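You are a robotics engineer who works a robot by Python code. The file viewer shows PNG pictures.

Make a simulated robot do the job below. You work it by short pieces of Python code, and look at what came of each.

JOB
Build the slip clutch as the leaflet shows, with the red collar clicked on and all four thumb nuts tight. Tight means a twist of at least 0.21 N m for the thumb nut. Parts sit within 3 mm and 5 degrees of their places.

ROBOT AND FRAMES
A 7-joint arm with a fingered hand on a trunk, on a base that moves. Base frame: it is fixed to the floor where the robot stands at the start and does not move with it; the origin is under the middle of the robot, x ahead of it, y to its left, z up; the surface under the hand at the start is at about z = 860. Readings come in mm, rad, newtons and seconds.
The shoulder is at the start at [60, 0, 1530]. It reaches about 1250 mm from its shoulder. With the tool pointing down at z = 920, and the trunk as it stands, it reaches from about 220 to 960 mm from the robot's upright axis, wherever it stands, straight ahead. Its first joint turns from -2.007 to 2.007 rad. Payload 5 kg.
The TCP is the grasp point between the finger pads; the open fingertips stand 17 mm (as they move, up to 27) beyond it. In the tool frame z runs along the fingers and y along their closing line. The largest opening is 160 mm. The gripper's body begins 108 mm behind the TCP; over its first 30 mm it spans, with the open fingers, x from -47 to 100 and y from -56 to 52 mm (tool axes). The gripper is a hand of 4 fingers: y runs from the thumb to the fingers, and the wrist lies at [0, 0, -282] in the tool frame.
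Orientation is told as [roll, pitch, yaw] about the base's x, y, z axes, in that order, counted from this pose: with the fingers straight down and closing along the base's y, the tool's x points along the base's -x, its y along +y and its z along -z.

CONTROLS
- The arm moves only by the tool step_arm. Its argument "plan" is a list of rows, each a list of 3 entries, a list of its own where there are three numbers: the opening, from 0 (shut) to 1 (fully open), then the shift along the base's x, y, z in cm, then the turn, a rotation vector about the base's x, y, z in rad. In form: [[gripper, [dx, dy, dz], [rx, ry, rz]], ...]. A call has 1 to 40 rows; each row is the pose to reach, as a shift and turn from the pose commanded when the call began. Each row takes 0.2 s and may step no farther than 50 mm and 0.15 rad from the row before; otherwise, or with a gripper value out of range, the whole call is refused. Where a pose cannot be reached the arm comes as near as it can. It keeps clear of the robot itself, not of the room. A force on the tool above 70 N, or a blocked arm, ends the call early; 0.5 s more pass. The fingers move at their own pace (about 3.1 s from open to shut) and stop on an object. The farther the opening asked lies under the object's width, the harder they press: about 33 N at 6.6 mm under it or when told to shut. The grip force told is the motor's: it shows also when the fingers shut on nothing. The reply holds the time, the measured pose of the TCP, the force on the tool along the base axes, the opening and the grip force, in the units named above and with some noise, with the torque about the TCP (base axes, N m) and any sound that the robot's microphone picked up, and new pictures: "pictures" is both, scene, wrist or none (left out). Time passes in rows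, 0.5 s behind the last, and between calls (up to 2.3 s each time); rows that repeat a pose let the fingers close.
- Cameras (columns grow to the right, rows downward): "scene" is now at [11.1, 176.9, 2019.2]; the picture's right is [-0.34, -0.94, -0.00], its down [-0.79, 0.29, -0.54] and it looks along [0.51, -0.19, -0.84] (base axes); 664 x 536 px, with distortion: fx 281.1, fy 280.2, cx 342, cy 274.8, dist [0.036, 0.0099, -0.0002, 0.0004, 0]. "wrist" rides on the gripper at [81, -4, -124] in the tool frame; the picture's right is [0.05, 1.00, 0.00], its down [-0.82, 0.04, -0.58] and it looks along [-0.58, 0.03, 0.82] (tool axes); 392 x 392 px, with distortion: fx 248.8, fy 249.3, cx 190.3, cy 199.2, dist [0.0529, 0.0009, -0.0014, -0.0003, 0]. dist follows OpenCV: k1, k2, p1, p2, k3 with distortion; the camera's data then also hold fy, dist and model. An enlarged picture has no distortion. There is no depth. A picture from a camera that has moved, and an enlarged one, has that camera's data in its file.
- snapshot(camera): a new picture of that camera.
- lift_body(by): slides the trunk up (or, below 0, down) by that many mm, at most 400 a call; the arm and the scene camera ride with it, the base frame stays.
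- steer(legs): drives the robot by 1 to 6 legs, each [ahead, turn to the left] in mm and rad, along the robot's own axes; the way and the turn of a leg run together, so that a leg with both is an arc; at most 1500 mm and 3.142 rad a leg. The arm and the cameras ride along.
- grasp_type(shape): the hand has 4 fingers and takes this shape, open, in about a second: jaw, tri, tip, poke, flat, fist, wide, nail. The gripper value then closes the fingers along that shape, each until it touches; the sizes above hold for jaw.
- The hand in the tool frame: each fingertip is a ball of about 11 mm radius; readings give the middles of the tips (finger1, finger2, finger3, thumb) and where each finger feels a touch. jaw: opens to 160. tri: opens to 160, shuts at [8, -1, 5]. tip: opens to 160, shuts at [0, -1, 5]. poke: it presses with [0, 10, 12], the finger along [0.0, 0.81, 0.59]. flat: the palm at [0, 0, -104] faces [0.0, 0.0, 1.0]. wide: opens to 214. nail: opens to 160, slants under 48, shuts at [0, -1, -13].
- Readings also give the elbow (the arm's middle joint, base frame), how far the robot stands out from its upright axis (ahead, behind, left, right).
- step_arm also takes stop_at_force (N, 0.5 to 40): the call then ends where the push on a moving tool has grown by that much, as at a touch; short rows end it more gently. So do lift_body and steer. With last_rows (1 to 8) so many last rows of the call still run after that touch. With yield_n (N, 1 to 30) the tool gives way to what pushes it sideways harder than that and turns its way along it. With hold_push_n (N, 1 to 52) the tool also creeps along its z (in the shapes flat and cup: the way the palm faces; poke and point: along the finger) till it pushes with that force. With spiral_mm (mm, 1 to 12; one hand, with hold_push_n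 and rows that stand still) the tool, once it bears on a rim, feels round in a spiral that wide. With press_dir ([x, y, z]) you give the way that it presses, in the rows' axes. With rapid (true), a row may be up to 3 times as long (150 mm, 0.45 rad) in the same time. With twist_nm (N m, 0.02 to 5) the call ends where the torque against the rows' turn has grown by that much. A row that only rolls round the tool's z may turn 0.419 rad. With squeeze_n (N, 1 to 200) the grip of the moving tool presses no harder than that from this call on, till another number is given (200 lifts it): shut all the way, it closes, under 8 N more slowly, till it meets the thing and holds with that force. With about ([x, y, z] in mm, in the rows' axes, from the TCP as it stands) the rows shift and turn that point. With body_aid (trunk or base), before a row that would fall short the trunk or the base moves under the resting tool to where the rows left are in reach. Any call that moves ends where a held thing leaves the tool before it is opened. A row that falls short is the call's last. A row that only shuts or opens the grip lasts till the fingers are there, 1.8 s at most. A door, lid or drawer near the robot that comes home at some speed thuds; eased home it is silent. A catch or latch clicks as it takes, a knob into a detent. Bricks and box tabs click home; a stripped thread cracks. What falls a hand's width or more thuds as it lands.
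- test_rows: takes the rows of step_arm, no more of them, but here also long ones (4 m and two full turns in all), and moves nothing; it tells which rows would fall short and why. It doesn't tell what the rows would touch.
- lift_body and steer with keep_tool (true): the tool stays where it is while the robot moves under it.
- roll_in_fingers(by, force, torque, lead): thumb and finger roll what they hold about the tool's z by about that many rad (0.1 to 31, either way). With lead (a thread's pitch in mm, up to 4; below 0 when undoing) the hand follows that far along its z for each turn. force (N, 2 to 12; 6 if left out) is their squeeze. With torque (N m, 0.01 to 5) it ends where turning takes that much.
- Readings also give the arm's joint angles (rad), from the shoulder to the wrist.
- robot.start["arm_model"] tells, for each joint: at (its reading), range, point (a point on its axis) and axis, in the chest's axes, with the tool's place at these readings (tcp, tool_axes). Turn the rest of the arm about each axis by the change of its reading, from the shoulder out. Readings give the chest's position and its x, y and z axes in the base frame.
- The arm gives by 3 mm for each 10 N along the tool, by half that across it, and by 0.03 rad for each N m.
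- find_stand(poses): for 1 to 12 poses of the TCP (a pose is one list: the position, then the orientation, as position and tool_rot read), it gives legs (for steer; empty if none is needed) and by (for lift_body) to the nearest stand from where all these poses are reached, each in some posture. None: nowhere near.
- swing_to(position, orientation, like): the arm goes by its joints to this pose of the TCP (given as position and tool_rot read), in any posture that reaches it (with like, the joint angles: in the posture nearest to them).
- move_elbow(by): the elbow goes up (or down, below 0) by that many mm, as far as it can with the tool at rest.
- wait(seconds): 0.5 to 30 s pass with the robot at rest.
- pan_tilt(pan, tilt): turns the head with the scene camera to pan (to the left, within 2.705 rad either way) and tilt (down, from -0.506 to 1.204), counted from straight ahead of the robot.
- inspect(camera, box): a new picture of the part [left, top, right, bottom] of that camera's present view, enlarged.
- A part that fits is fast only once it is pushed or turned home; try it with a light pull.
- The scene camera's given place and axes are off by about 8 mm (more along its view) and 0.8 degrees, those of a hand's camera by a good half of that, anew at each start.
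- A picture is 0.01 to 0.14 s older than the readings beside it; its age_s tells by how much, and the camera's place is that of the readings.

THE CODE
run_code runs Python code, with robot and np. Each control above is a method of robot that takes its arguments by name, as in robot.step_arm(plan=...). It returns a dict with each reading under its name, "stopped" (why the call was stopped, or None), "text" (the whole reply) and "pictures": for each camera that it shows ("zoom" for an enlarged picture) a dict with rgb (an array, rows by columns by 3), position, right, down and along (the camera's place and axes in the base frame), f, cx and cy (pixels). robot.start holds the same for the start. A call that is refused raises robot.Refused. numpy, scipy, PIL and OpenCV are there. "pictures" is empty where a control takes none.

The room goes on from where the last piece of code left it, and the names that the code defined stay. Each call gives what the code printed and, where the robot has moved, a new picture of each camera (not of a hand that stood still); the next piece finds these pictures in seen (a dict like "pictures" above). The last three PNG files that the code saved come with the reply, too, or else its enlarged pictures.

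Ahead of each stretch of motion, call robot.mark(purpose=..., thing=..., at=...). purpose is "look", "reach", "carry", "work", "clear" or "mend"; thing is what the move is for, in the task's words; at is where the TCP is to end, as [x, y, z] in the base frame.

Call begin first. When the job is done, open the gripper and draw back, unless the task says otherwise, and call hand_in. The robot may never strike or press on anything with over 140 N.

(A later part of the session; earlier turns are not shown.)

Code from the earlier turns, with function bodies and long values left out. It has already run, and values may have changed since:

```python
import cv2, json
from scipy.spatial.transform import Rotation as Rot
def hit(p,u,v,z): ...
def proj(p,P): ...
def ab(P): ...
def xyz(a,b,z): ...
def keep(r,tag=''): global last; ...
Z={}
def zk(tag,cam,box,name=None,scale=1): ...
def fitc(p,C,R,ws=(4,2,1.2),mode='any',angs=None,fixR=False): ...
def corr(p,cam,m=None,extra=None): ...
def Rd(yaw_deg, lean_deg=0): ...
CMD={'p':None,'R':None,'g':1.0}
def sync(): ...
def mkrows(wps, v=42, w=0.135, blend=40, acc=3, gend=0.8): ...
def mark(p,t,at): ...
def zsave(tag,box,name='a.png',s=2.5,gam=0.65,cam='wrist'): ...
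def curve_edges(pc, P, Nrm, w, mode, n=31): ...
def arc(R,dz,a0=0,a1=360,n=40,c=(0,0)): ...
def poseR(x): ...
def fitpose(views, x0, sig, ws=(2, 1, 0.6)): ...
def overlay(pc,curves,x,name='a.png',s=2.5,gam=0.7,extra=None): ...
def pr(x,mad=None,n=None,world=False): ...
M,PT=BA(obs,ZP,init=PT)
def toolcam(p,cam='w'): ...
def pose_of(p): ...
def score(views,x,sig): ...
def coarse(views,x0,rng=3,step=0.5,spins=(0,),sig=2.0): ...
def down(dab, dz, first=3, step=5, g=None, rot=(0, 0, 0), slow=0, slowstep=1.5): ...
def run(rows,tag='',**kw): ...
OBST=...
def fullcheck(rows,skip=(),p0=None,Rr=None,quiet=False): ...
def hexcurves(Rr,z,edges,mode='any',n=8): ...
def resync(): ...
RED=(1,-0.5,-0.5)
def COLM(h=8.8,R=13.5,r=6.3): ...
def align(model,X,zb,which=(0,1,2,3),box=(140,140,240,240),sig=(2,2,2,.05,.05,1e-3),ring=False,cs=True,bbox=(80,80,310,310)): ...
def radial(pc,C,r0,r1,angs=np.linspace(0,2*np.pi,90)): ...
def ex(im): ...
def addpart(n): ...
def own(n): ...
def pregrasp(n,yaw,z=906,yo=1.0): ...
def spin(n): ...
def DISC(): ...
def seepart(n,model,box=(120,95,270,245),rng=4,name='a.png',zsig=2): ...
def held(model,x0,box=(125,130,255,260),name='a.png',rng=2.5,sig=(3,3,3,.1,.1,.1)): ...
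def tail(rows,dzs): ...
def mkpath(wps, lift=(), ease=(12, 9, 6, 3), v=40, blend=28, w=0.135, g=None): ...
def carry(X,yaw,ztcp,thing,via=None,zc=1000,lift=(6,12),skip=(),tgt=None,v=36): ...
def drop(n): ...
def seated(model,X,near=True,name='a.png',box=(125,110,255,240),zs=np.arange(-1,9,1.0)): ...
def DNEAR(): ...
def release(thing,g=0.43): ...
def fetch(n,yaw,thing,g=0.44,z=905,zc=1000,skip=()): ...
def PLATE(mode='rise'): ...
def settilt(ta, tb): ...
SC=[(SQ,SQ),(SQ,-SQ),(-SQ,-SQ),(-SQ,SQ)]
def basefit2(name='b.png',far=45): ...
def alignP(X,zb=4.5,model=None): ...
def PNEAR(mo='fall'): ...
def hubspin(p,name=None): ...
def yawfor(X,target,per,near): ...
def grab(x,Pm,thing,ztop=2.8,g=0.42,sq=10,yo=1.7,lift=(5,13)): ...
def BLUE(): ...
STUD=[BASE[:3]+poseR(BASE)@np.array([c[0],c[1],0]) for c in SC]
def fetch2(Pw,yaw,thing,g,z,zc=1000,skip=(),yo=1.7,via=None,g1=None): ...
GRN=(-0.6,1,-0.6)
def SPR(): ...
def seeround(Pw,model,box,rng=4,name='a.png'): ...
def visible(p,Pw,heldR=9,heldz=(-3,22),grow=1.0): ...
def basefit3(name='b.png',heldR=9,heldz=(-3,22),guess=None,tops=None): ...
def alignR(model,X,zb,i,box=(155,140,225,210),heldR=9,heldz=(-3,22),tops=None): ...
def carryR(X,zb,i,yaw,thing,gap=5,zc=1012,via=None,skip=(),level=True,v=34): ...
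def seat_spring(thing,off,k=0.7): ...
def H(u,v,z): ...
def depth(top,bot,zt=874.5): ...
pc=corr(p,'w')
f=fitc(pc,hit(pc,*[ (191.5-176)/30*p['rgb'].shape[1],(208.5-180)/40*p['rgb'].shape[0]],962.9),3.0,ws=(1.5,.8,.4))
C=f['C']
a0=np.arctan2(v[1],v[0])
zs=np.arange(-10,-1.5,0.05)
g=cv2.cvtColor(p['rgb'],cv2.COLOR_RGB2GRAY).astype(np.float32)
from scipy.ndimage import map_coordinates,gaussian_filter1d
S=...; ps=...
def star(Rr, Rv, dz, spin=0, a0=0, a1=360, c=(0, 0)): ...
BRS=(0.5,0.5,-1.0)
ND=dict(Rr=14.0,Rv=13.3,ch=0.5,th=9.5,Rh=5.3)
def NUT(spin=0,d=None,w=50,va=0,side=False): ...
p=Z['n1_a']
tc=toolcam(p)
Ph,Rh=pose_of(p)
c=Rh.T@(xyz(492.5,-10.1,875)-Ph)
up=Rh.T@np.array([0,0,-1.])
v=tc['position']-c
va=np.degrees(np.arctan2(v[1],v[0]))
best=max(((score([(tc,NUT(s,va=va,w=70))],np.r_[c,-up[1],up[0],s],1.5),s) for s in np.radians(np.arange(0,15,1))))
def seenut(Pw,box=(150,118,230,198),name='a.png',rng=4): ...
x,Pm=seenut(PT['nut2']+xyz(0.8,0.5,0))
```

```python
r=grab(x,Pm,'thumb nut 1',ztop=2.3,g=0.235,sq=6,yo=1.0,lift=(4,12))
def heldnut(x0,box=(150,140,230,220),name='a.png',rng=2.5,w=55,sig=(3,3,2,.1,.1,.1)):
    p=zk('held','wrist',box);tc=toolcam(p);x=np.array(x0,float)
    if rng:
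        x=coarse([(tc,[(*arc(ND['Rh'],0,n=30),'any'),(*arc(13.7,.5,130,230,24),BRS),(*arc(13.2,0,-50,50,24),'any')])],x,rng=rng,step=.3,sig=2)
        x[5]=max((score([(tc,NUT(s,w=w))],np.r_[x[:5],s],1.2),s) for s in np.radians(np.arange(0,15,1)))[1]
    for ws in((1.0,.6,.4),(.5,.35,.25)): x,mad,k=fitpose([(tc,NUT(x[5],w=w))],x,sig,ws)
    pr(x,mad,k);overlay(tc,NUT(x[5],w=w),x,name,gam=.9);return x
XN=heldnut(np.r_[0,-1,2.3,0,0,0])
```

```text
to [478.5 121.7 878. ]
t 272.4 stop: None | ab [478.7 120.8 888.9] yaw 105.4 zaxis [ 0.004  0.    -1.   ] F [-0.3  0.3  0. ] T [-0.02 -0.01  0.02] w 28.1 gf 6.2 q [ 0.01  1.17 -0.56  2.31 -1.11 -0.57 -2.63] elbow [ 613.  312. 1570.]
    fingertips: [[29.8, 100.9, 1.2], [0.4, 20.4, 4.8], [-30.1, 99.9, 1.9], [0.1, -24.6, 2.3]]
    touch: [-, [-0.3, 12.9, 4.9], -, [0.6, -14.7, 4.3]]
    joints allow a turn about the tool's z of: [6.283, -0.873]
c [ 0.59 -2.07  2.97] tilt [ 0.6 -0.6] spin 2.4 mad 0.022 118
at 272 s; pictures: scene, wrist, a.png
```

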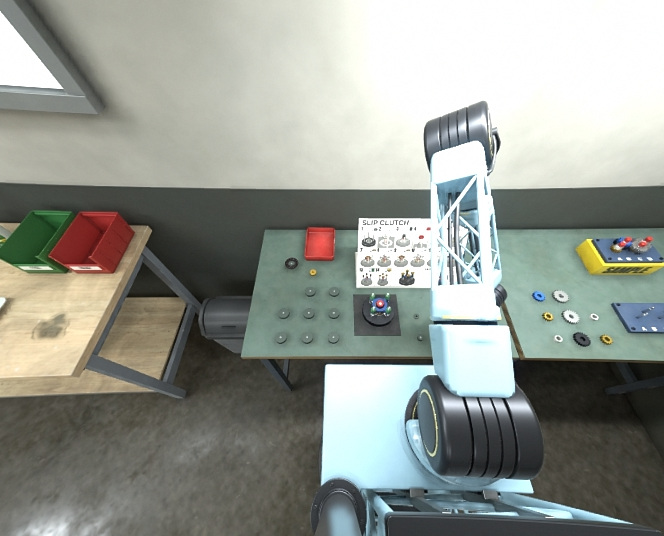

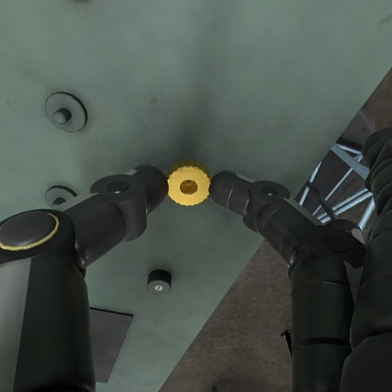

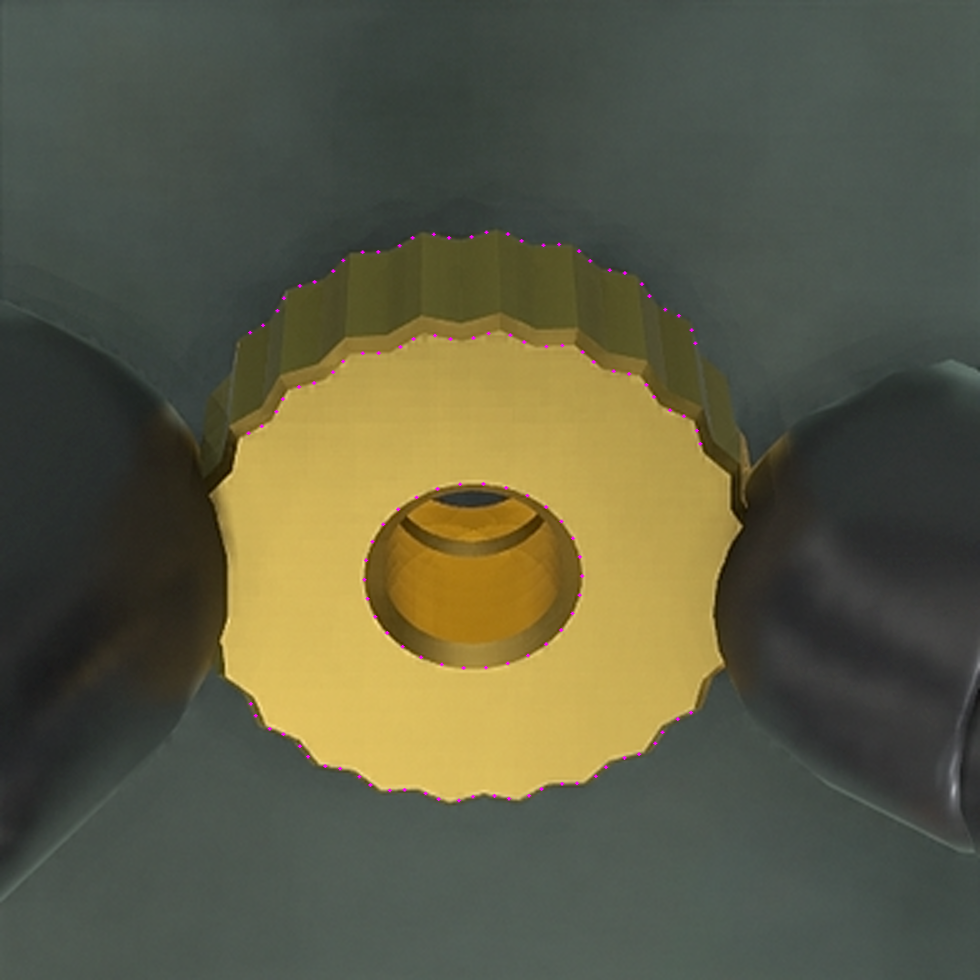

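```python
XN2=heldnut(XN,rng=0,sig=(2,2,1,.1,.1,.1))
print((XN2-XN).round(3))
s=robot.snapshot(camera='wrist');print(s['text'])
```

```text
c [ 0.59 -2.07  2.96] tilt [ 0.7 -0.5] spin 2.4 mad 0.023 118
[ 0.002 -0.002 -0.003  0.001  0.    -0.   ]
taken
at 272 s; pictures: a.png
```

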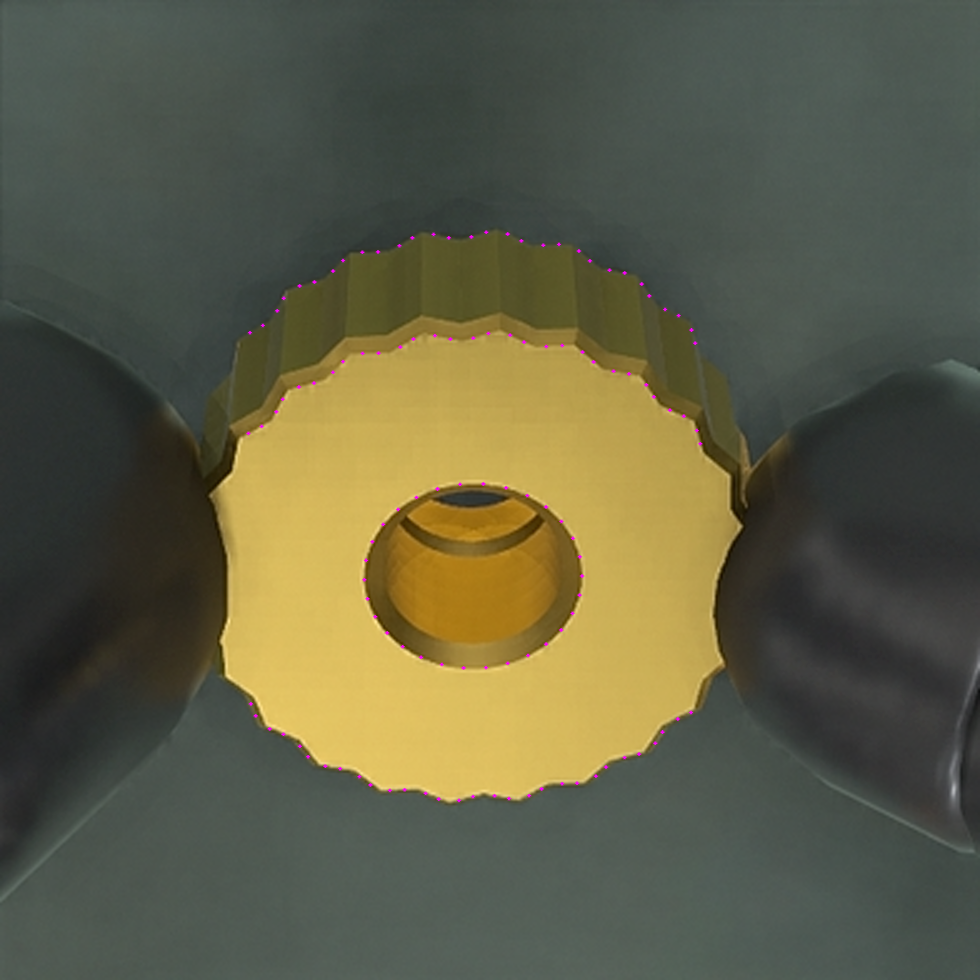

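```python
del OBST['nut2']
Tm=xyz(560,262,945)
rows=mkrows([(xyz(490,140,906),None,0),(Tm,Rd(122),0)],v=28,blend=15,acc=2.5)
g=last['grip_width']/160;print(fullcheck([[g,a,b] for _,a,b in rows]),robot.test_rows(plan=rows)['text'].split('\n')[0])
mark('carry','thumb nut 1',STUD[1]+[0,0,22])
r=run(rows,'nut1 carry')
XN2=heldnut(XN,rng=1.5)
print((XN2-XN).round(3))
```

```text
rows 8 nearest part 30 sp2 (row 2) leaflet/wall/table [121. 398.  20.]
29.856885741971606 every row is in reach
t 274.5 stop: None | ab [558.7 260.5 944.8] yaw 121.8 zaxis [-0.002  0.008 -1.   ] F [ 0.3  0.4 -0.9] T [ 0.01  0.04 -0.03] w 27.9 gf 6.1 q [-0.2   0.96 -0.41  2.32 -1.33 -0.35 -2.44] elbow [ 566.  410. 1662.]
    fingertips: [[30.3, 94.2, 4.3], [0.4, 20.4, 4.8], [-29.8, 95.0, 4.0], [-0.5, -25.8, 3.1]]
    touch: [-, [-0.2, 12.0, 5.4], -, [-0.5, -14.8, 4.2]]
    joints allow a turn about the tool's z of: [6.283, -0.698]
c [ 0.67 -2.28  2.92] tilt [ 0.5 -0.5] spin 2.4 mad 0.017 116
[ 0.076 -0.21  -0.044 -0.003  0.002 -0.   ]
at 275 s; pictures: scene, wrist, a.png
```

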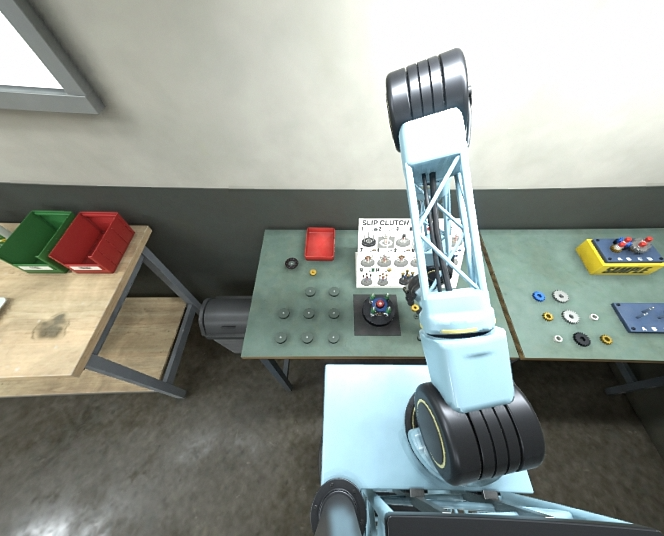

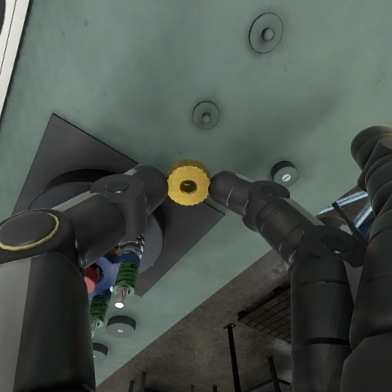

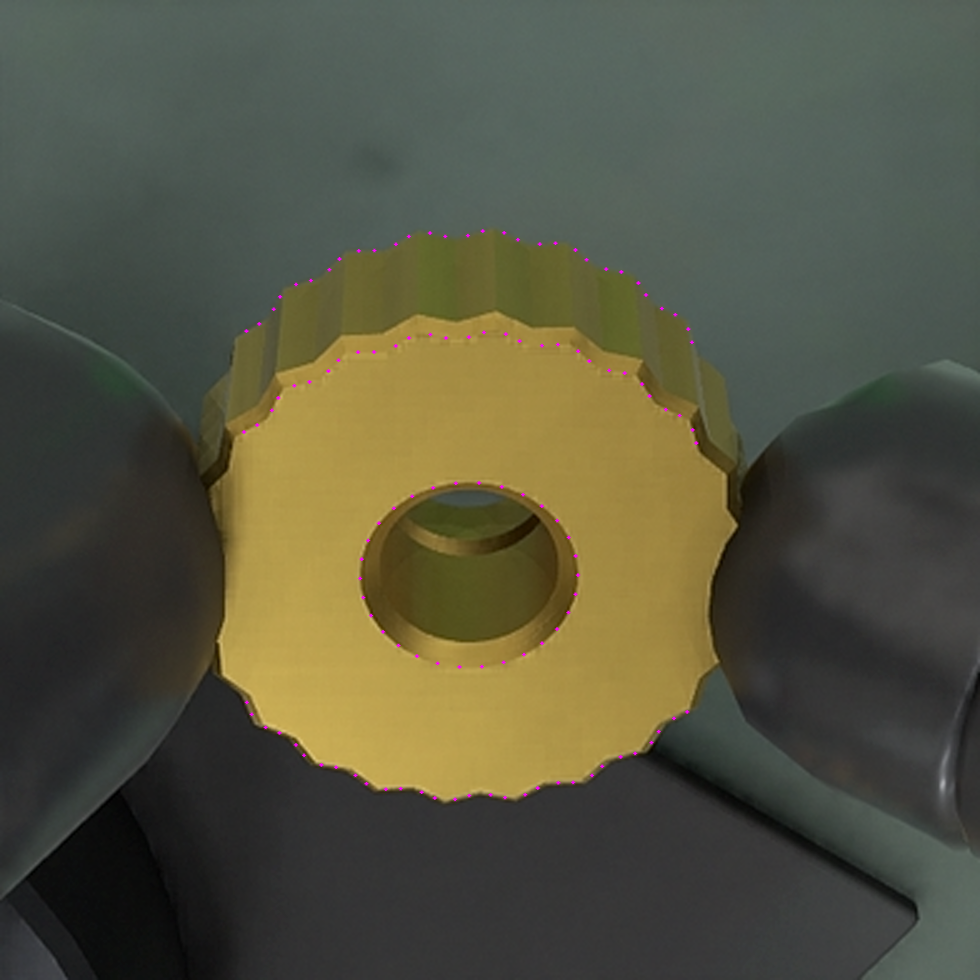

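```python
XN=XN2
def carryN(X,i,yaw,thing,bias=(0,0),gap=5,zc=1006,via=None,skip=(),v=30,direct=False):
    Rg=Rd(yaw)@Rot.from_rotvec([-X[3],-X[4],0]).as_matrix()
    b=X[:3]+poseR(X)@[0,0,15];T=STUD[i]+xyz(0.4+bias[0],0.1+bias[1],gap)-Rg@b
    a0=ab(CMD['p']) if not via else ab(via[-1][0]);t=ab(T);dv=t[:2]-a0[:2];L=np.linalg.norm(dv);m=t[:2]-dv/L*min(95,0.65*L)
    Rm=Rot.from_matrix(np.array([CMD['R'],Rg,Rg,Rg])).mean().as_matrix()
    ease=(6,4,2.5);wps=(via or [])+([] if direct else [(xyz(m[0],m[1],zc-6),Rm,0)])+[(np.r_[T[:2],max(zc,T[2]+sum(ease)+6)],Rg,0),(T,Rg,0)]
    rows=mkpath(wps,ease=ease,v=v,blend=22);g=last['grip_width']/160
    ok=fullcheck([[g,a,b] for _,a,b in rows],skip);tt=robot.test_rows(plan=rows)['text'].split('\n')[0];print(tt)
    if ok<2 or not tt.startswith('every'): raise Exception('path not clear')
    mark('carry',thing,T);r=run(rows,thing+' carry');print('cmd',ab(CMD['p']).round(1));return r
def alignN(X,i,tops=None):
    x=heldnut(X,rng=1);xb,(Ph,Rh)=basefit3(heldR=14.5,heldz=(5,12),tops=tops)
    st=xb[:3]+poseR(xb)@np.array([*SC[i],0]);bot=Ph+Rh@(x[:3]+poseR(x)@[0,0,15]);off=ab(bot-st);ax=ab((Rh@poseR(x))[:,2])
    print('bottom off',off[:2].round(2),'above tip %.1f'%off[2],'axis',ax.round(3));return x,off,ax
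r=carryN(XN,1,135,'thumb nut 1',bias=(1.0,0.7))
XN,off,axs=alignN(XN,1)
```

```text
rows 10 nearest part 16 st1 (row 9) leaflet/wall/table [104. 339.  77.]
every row is in reach
t 276.9 stop: None | ab [606.2 360.3 982.7] yaw 135.0 zaxis [-0.001 -0.011 -1.   ] F [ 0.2 -0.1 -1.4] T [-0.01  0.04  0.  ] w 27.9 gf 5.5 q [-0.4   0.86 -0.39  2.26 -1.77 -0.29 -2.03] elbow [ 519.  485. 1703.]
    fingertips: [[30.3, 94.2, 4.3], [0.4, 20.4, 4.8], [-29.8, 95.0, 4.0], [-0.5, -25.8, 3.1]]
    touch: [-, [0.0, 11.8, 4.8], -, [-0.6, -14.9, 4.2]]
    joints allow a turn about the tool's z of: [5.061, -1.92]
cmd [607.3 361.1 985.8]
c [ 0.67 -2.3   2.97] tilt [ 0.4 -0.6] spin 2.4 mad 0.018 112
3 features c [581.37 391.01 963.04] tilt [ 0. -0.] spin -0.6 mad 0.024 78
bottom off [-0.62 -0.98] above tip 3.3 axis [-0.002  0.002 -1.   ]
at 277 s; pictures: scene, wrist, a.png, b.png
```

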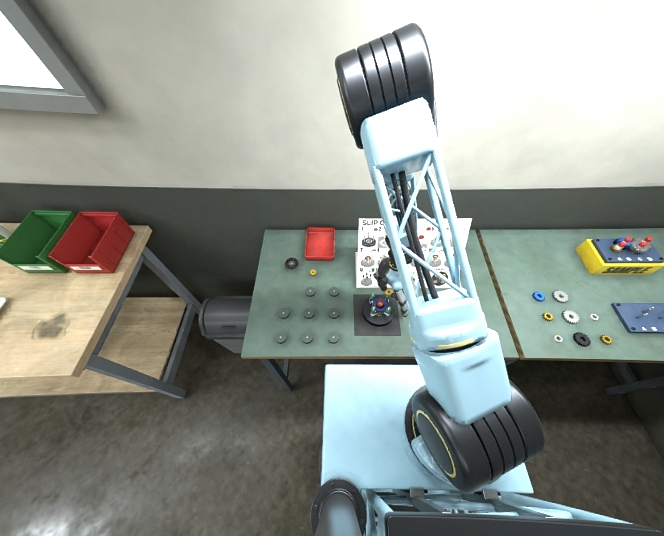

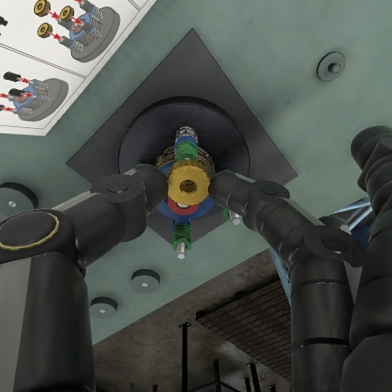

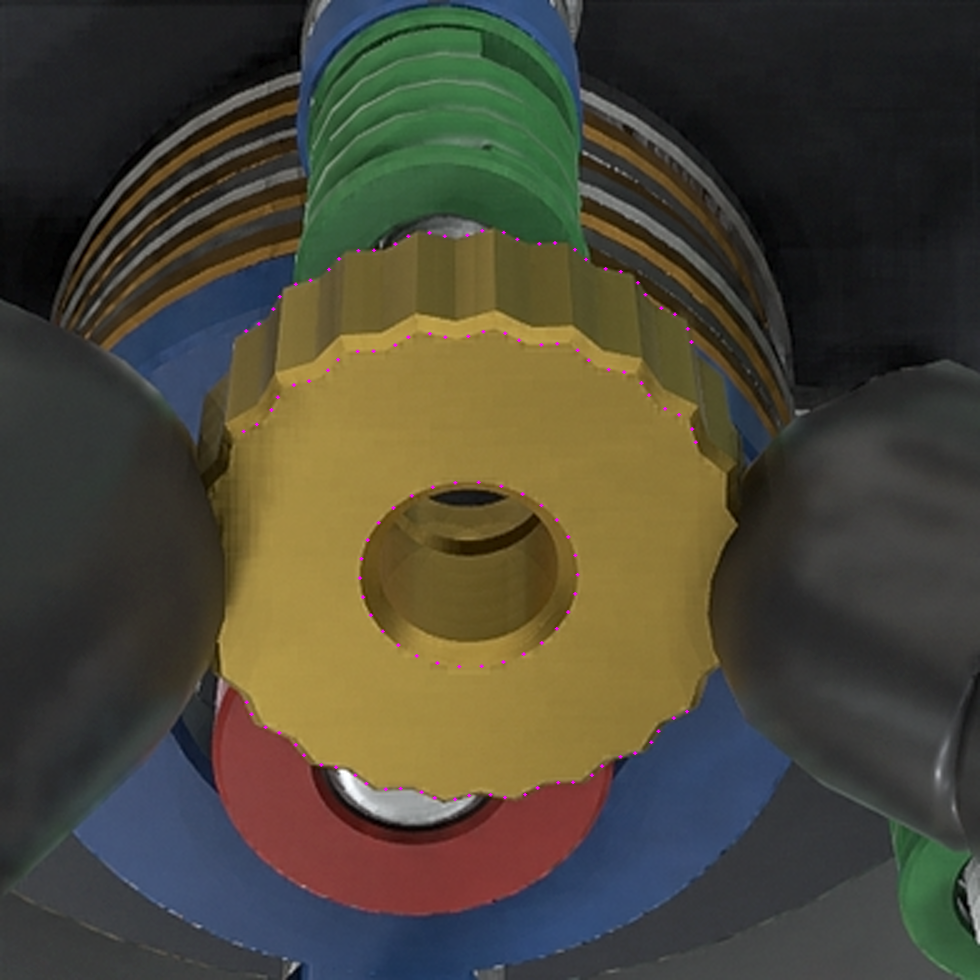

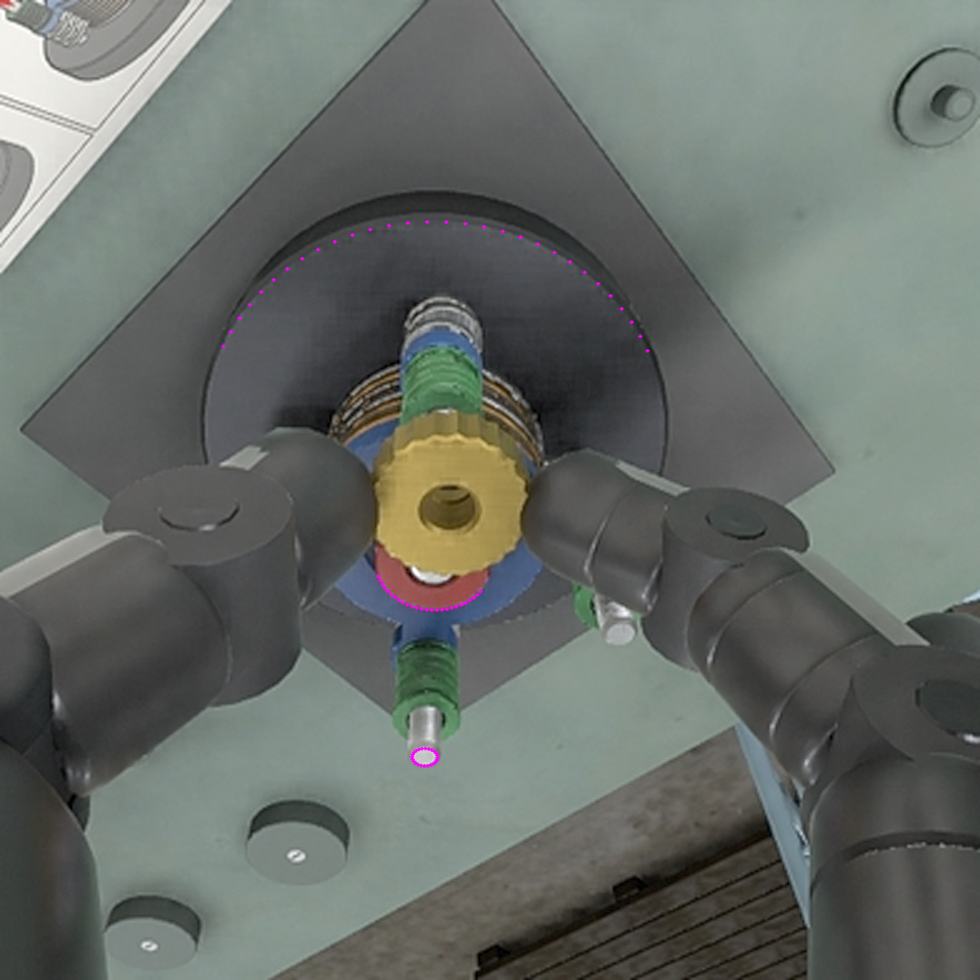

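```python
def nut_rel(X,i,tops=None):
    return alignN(X,i,tops)
p=ab(CMD['p']);d=(-0.9*off[0],-0.9*off[1])
mark('carry','thumb nut 1',xyz(p[0]+d[0],p[1]+d[1],p[2]-off[2]-5))
r=run(down(d,off[2]+10,first=1.2,step=1.3),'nut1 on',stop_at_force=2.5)
XN,off,axs=alignN(XN,1)
```

```text
t 279.3 stop: None | ab [607.6 362.3 973.6] yaw 135.0 zaxis [-0.001 -0.011 -1.   ] F [-0.9  0.4  0.9] T [ 0.01 -0.   -0.02] w 27.8 gf 5.9 q [-0.38  0.88 -0.36  2.25 -1.73 -0.27 -2.06] elbow [ 528.  484. 1696.]
    fingertips: [[30.3, 94.2, 4.3], [0.4, 20.4, 4.8], [-29.8, 95.0, 4.0], [-0.5, -25.8, 3.1]]
    touch: [-, [0.4, 12.1, 5.0], -, [0.6, -15.1, 4.3]]
    joints allow a turn about the tool's z of: [5.061, -1.92]
c [ 0.02 -2.18  4.19] tilt [ 0.5 -5. ] spin 2.2 mad 0.051 88
5 features c [580.73 391.78 962.18] tilt [ 0. -0.] spin -0.6 mad 0.036 98
bottom off [-1.27  1.2 ] above tip -9.2 axis [-0.054  0.058 -0.997]
at 279 s; pictures: scene, wrist, a.png, b.png
```

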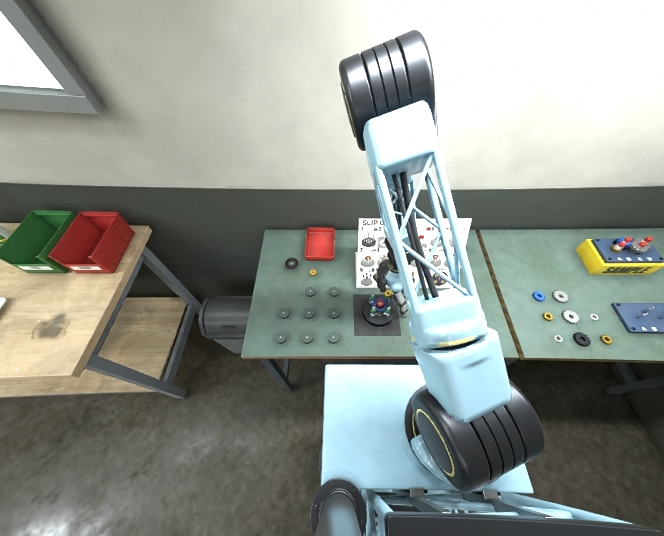

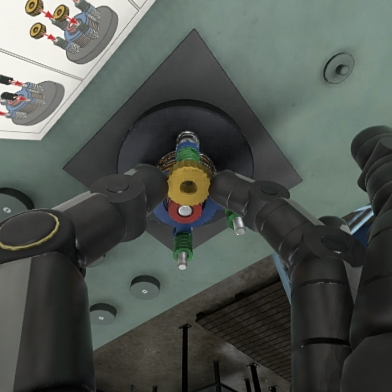

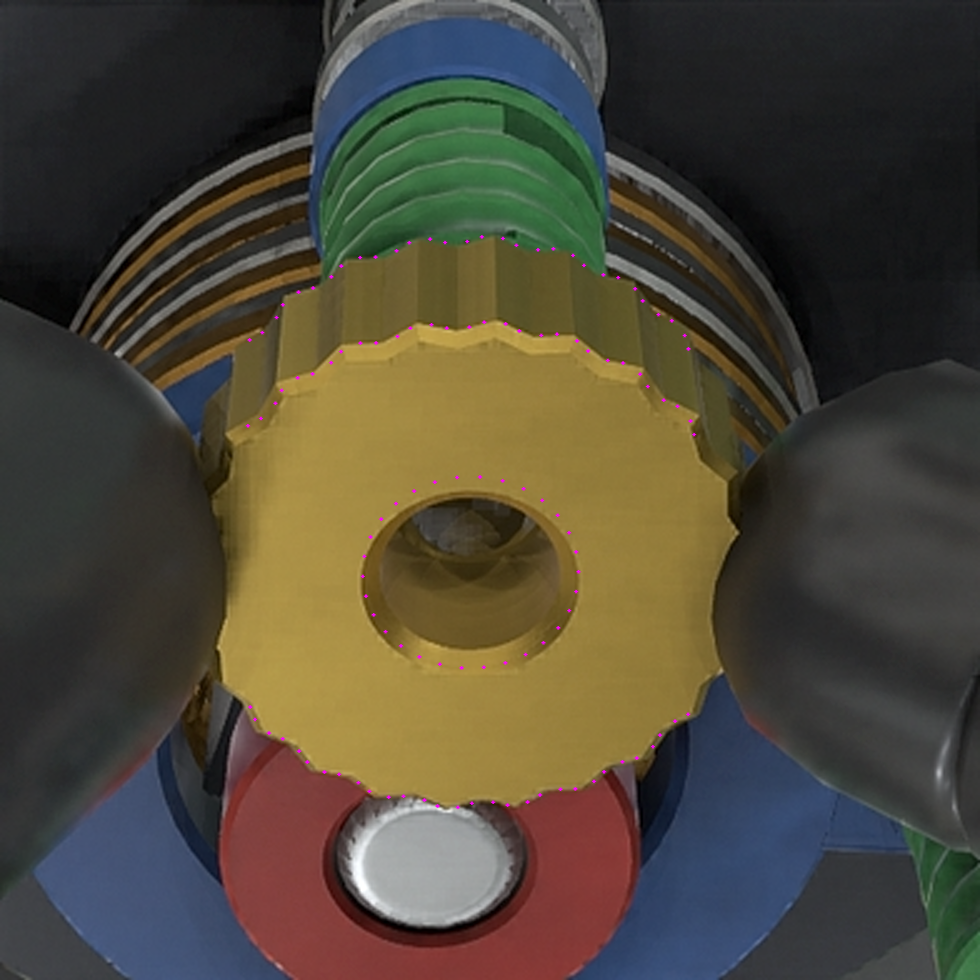

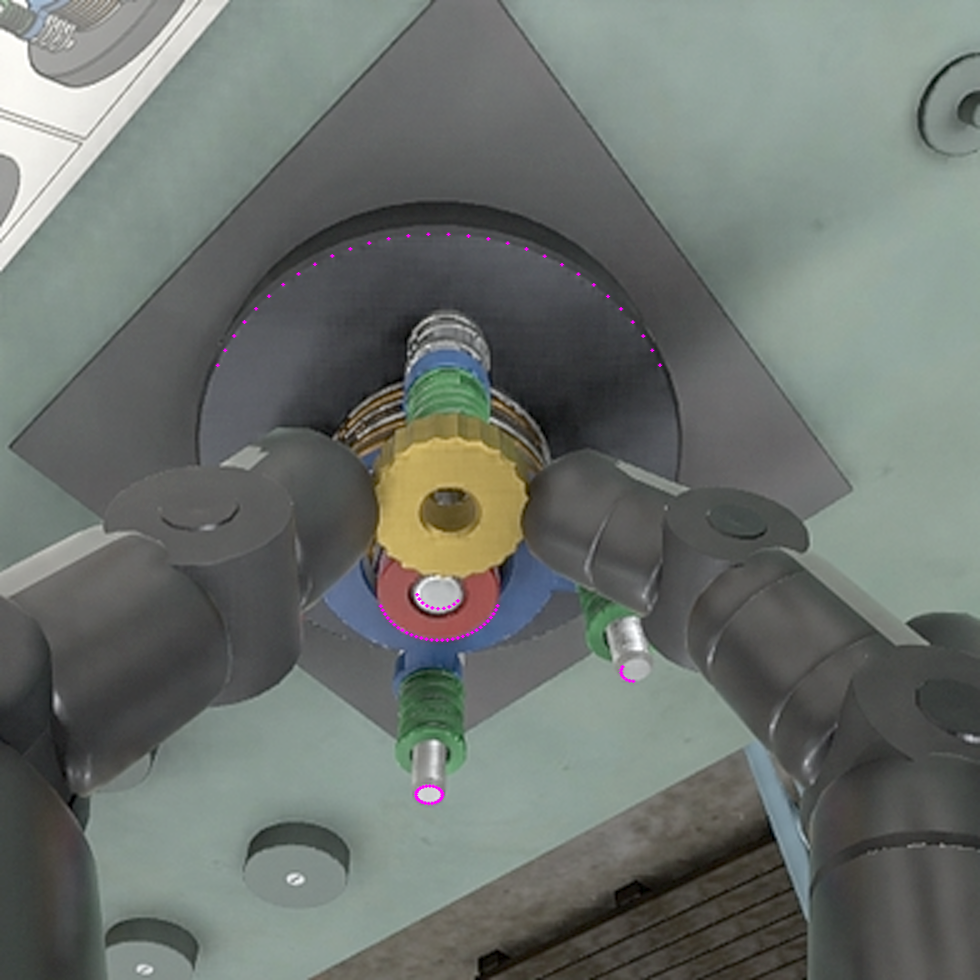

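```python
def NUT(spin=0,d=None,w=50,va=0,side=False):
    d=d or ND
    return [(*arc(d['Rh'],0,va-110,va+110,n=30),'rise'),(*star(d['Rr'],d['Rv'],d['ch'],spin,va+180-w,va+180+w),BRS),(*star(d['Rr'],d['Rv'],d['th'],spin,va-w,va+w),BRS),(*star(d['Rr'],d['Rv'],d['ch'],spin,va-w,va+w),'fall')]
def heldnut(x0,box=(150,140,230,220),name='a.png',rng=2.5,w=55,sig=(3,3,2,.03,.03,.1),zr=(0,)):
    p=zk('held','wrist',box);tc=toolcam(p);x=np.array(x0,float)
    if rng:
        cs=[]
        for dz in zr:
            m=[(*arc(ND['Rh'],0,n=30),'any'),(*arc(13.7,.5,130,230,24),BRS),(*arc(13.7,ND['th'],-50,50,24),'any')]
            xx=coarse([(tc,m)],x+[0,0,dz,0,0,0],rng=rng,step=.25,sig=2)
            xx[5]=max((score([(tc,NUT(s,w=w))],np.r_[xx[:5],s],1.2),s) for s in np.radians(np.arange(0,15,1)))[1]
            for ws in((.6,.4),(.35,.25)): xx,mad,k=fitpose([(tc,NUT(xx[5],w=w))],xx,sig,ws)
            cs.append((mad/k,xx,mad,k))
        _,x,mad,k=min(cs,key=lambda t:t[0])
    else:
        for ws in((.6,.4),(.35,.25)): x,mad,k=fitpose([(tc,NUT(x[5],w=w))],x,sig,ws)
    pr(x,mad,k);overlay(tc,NUT(x[5],w=w),x,name,gam=.9);return x
XN,off,axs=alignN(np.r_[0.6,-2.2,2.5,0.007,-0.01,0.04],1)
```

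```text
c [ 0.44 -2.22  2.72] tilt [ 0.5 -0.9] spin 2.2 mad 0.04 115
5 features c [580.75 391.77 962.2 ] tilt [ 0. -0.] spin -0.6 mad 0.034 99
bottom off [-0.23  0.2 ] above tip -7.8 axis [-0.005  0.007 -1.   ]
at 279 s; pictures: a.png, b.png
```

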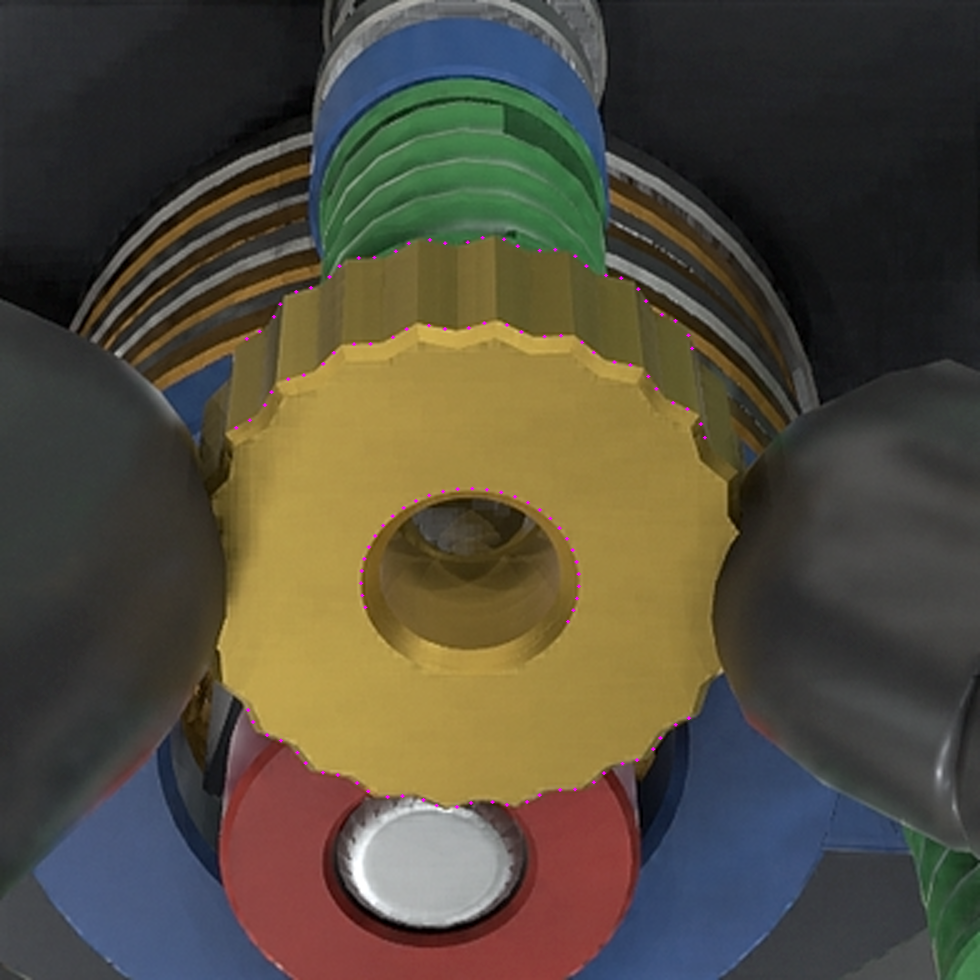

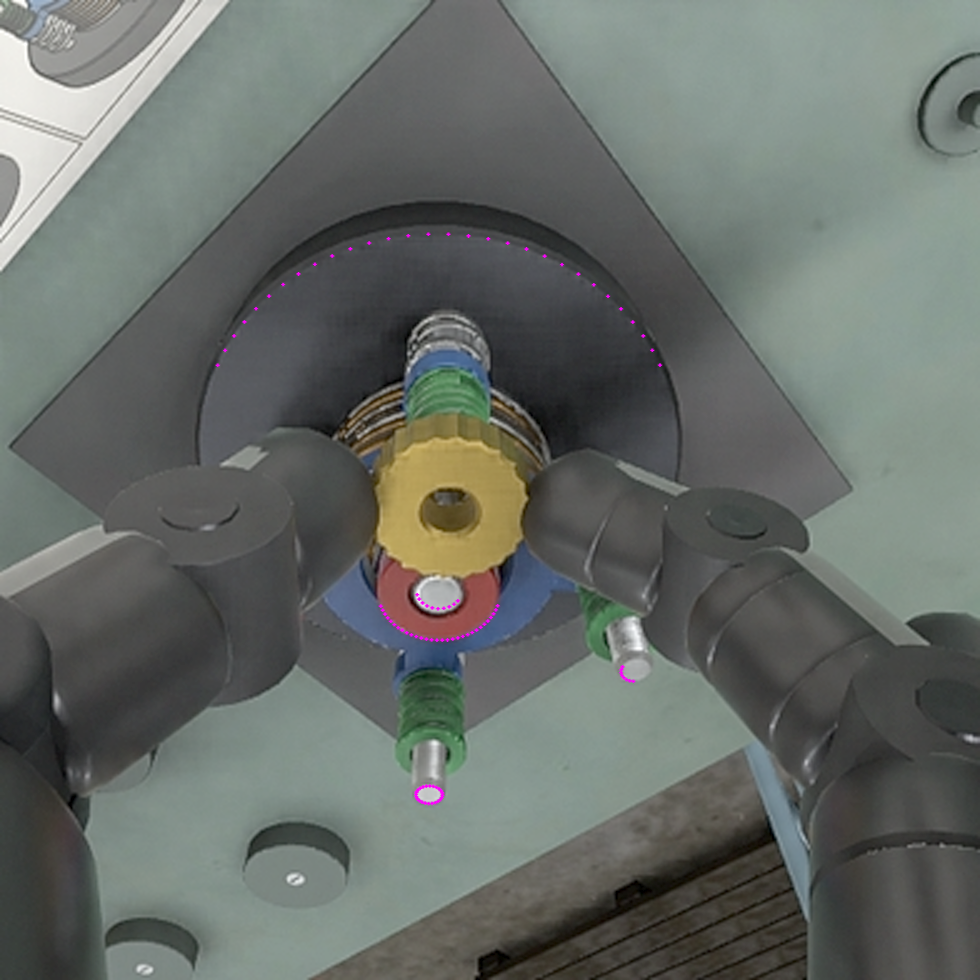

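```python
p=ab(CMD['p']);mark('work','thumb nut 1',xyz(p[0],p[1],p[2]-2))
r=run(down((0.1,-0.1),4,first=0.8,step=0.8),'nut1 bear',stop_at_force=2.5)
print(ab(CMD['p']))
XN,off,axs=alignN(XN,1)
```

```text
t 280.4 stop: stopped in row 3: the force on the tool changed by as much as was asked; the commanded pose now lies on the row's line, as far along as the tool got | ab [607.5 362.4 973.3] yaw 135.0 zaxis [-0.001 -0.011 -1.   ] F [0.2 0.4 1.9] T [-0.04 -0.   -0.01] w 27.9 gf 6.3 q [-0.38  0.88 -0.36  2.26 -1.73 -0.27 -2.07] elbow [ 529.  480. 1694.]
    fingertips: [[30.3, 94.2, 4.3], [0.4, 20.4, 4.8], [-29.8, 95.0, 4.0], [-0.5, -25.8, 3.1]]
    touch: [-, [-0.3, 11.5, 4.5], -, [-0.3, -15.4, 3.9]]
    joints allow a turn about the tool's z of: [5.061, -1.92]
    stopped in row 3: the force on the tool changed by as much as was asked; the commanded pose now lies on the row's line, as far along as the tool got
[607.038 362.225 972.586]
c [ 0.54 -2.28  2.51] tilt [ 0.3 -0.9] spin 2.2 mad 0.035 114
5 features c [580.73 391.77 962.19] tilt [ 0. -0.] spin -0.6 mad 0.033 102
bottom off [-0.25  0.15] above tip -7.8 axis [-0.007  0.004 -1.   ]
at 280 s; pictures: scene, wrist, a.png, b.png
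```

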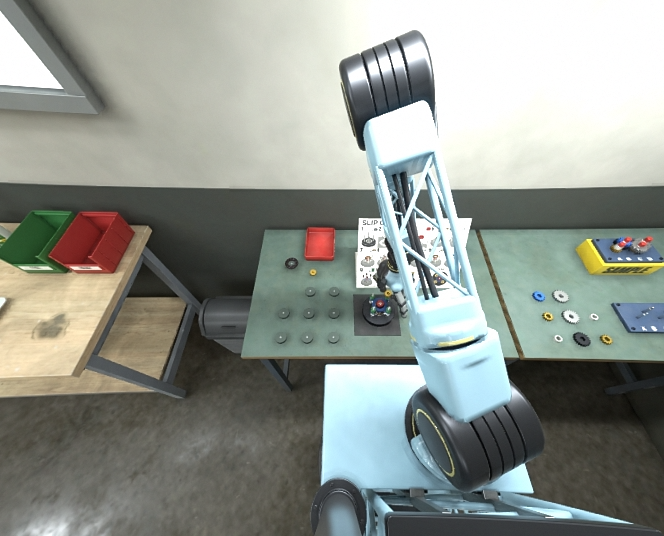

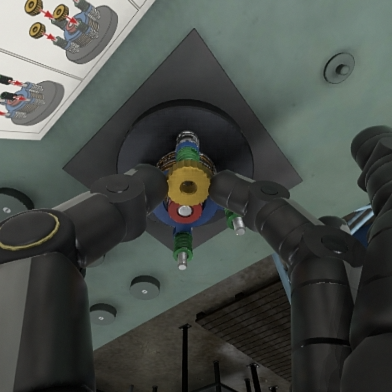

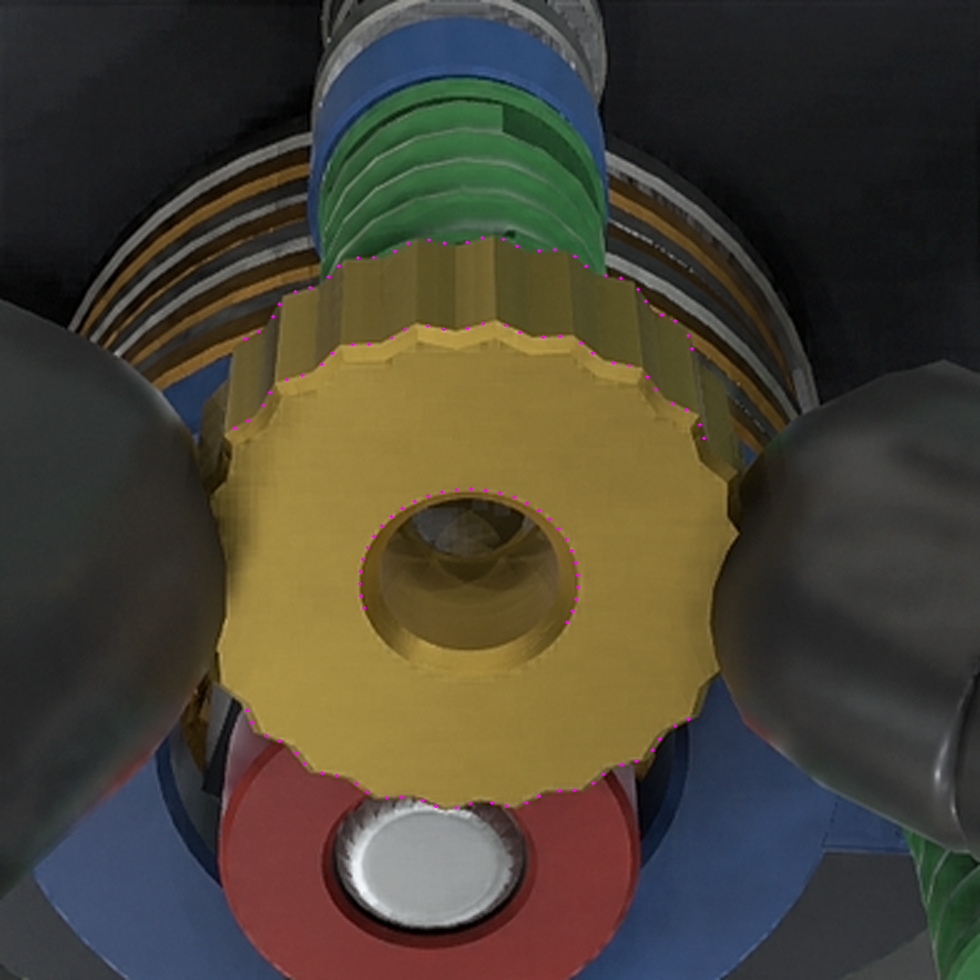

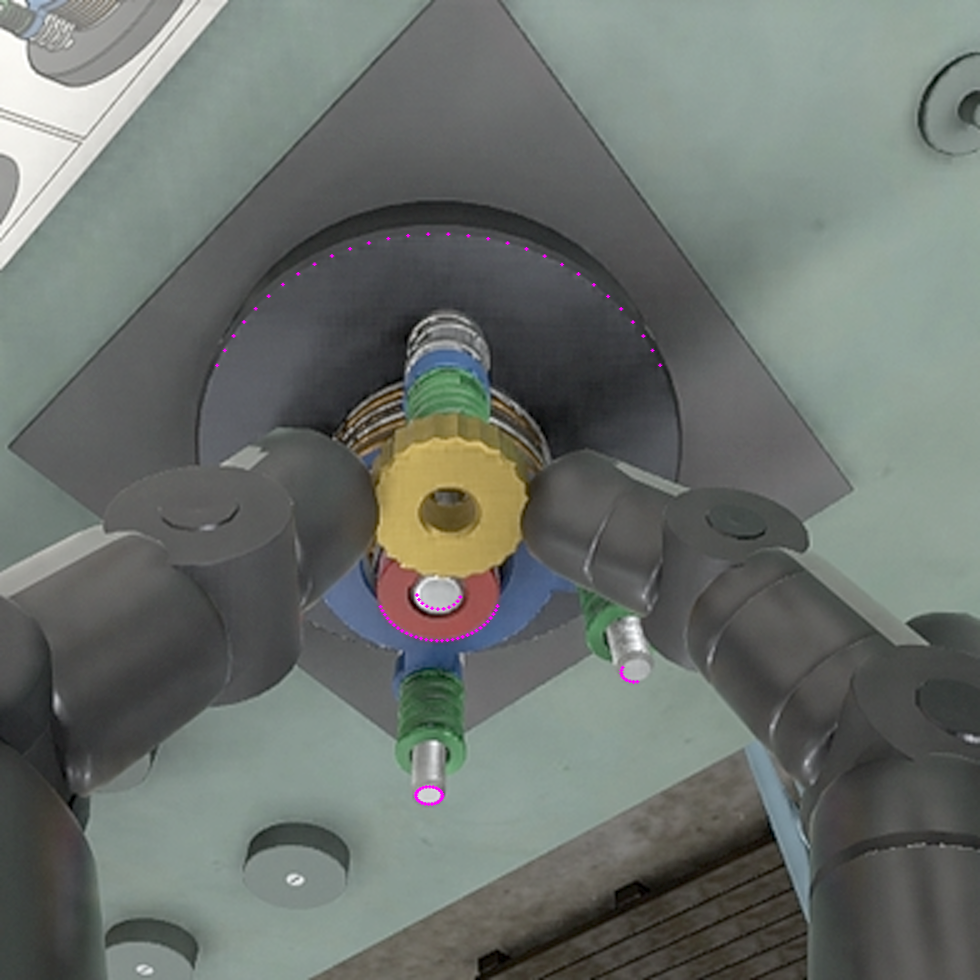

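```python
R=CMD['R'];d=R@np.array([0.4,0,3.2]);mark('work','thumb nut 1',CMD['p']+d)
r=run([[0.21,[0,0,0],[0,0,0]],[0.21,list(map(float,d/10)),[0,0,0]]],'regrip')
XN,off,axs=alignN(XN-np.r_[0.4,0,3.2,0,0,0],1)
r=keep(robot.roll_in_fingers(by=6.3,force=6,torque=0.08,lead=1.25),'roll1');print(r['text'])
print({k:v for k,v in r.items() if k not in('pictures','text')}.keys())
resync()
XN,off,axs=alignN(XN,1)
```

```text
t 281.7 stop: None | ab [607.4 361.7 968.7] yaw 135.0 zaxis [-0.001 -0.011 -1.   ] F [-0.6 -0.3 -0.5] T [-0.03 -0.02  0.01] w 33.5 gf 0.1 q [-0.37  0.89 -0.35  2.25 -1.71 -0.26 -2.08] elbow [ 532.  478. 1694.]
    fingertips: [[29.9, 111.5, -4.8], [0.2, 26.5, 6.5], [-29.8, 113.9, -5.8], [-0.2, -28.2, 3.3]]
    joints allow a turn about the tool's z of: [5.061, -1.92]
c [-0.11 -2.71 -0.93] tilt [ 0.5 -0.9] spin 2.5 mad 0.04 114
6 features c [581.49 390.58 963.33] tilt [-0. -0.] spin -0.7 mad 0.039 122
bottom off [-0.14  0.26] above tip -7.9 axis [-0.007  0.006 -1.   ]
time_s: 302.7
position: [706.8, -39.5, 967.6]
tool_rot: [-0.006, -0.002, -1.399]
wrist_force: [-0.5, 0.8, -0.1]
mean force: [0.07, 0.13, 0.1]
wrist_torque: [0.0, 0.01, 0.0]
grip_width: 32.4
gripper_force: 0.1
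shape: tip
fingertips: [[29.7, 124.1, -15.8], [-0.7, 26.6, 5.8], [-29.8, 122.7, -11.9], [0.4, -30.1, 3.3]]
joint angles: [-0.501, 0.935, -0.496, 2.246, -1.634, -0.387, 1.045]
elbow: [733.8, 144.3, 1672.7]
trunk travel left (down, up): [-763.0, 227.0]
robot x, y, heading: [267.1, 245.7, -0.61]
stands out: [653.0, 310.0, 350.0, 350.0]
chest position: [262.5, 245.0, 1407.3]
chest axes: [[0.8197, -0.5727, -0.0001], [0.5727, 0.8197, -0.0002], [0.0002, 0.0001, 1.0]]
head pan, tilt: [0.0, 0.997]
fingers rolled: 6.301
strokes: 3
dict_keys(['stopped', 'time_s', 'position', 'tool_rot', 'wrist_force', 'mean force', 'wrist_torque', 'grip_width', 'gripper_force', 'shape', 'fingertips', 'joint angles', 'elbow', 'trunk travel left (down, up)', 'robot x, y, heading', 'stands out', 'chest position', 'chest axes', 'head pan, tilt', 'fingers rolled', 'strokes'])
c [ 0.03 -1.51 -1.64] tilt [-0.3 -0.4] spin 13.1 mad 0.031 117
6 features c [580.06 391.21 961.22] tilt [ 0. -0.] spin -0.6 mad 0.031 119
bottom off [ 0.28 -0.25] above tip -9.3 axis [ 0.007 -0.008 -1.   ]
at 303 s; pictures: scene, wrist, a.png, b.png
```

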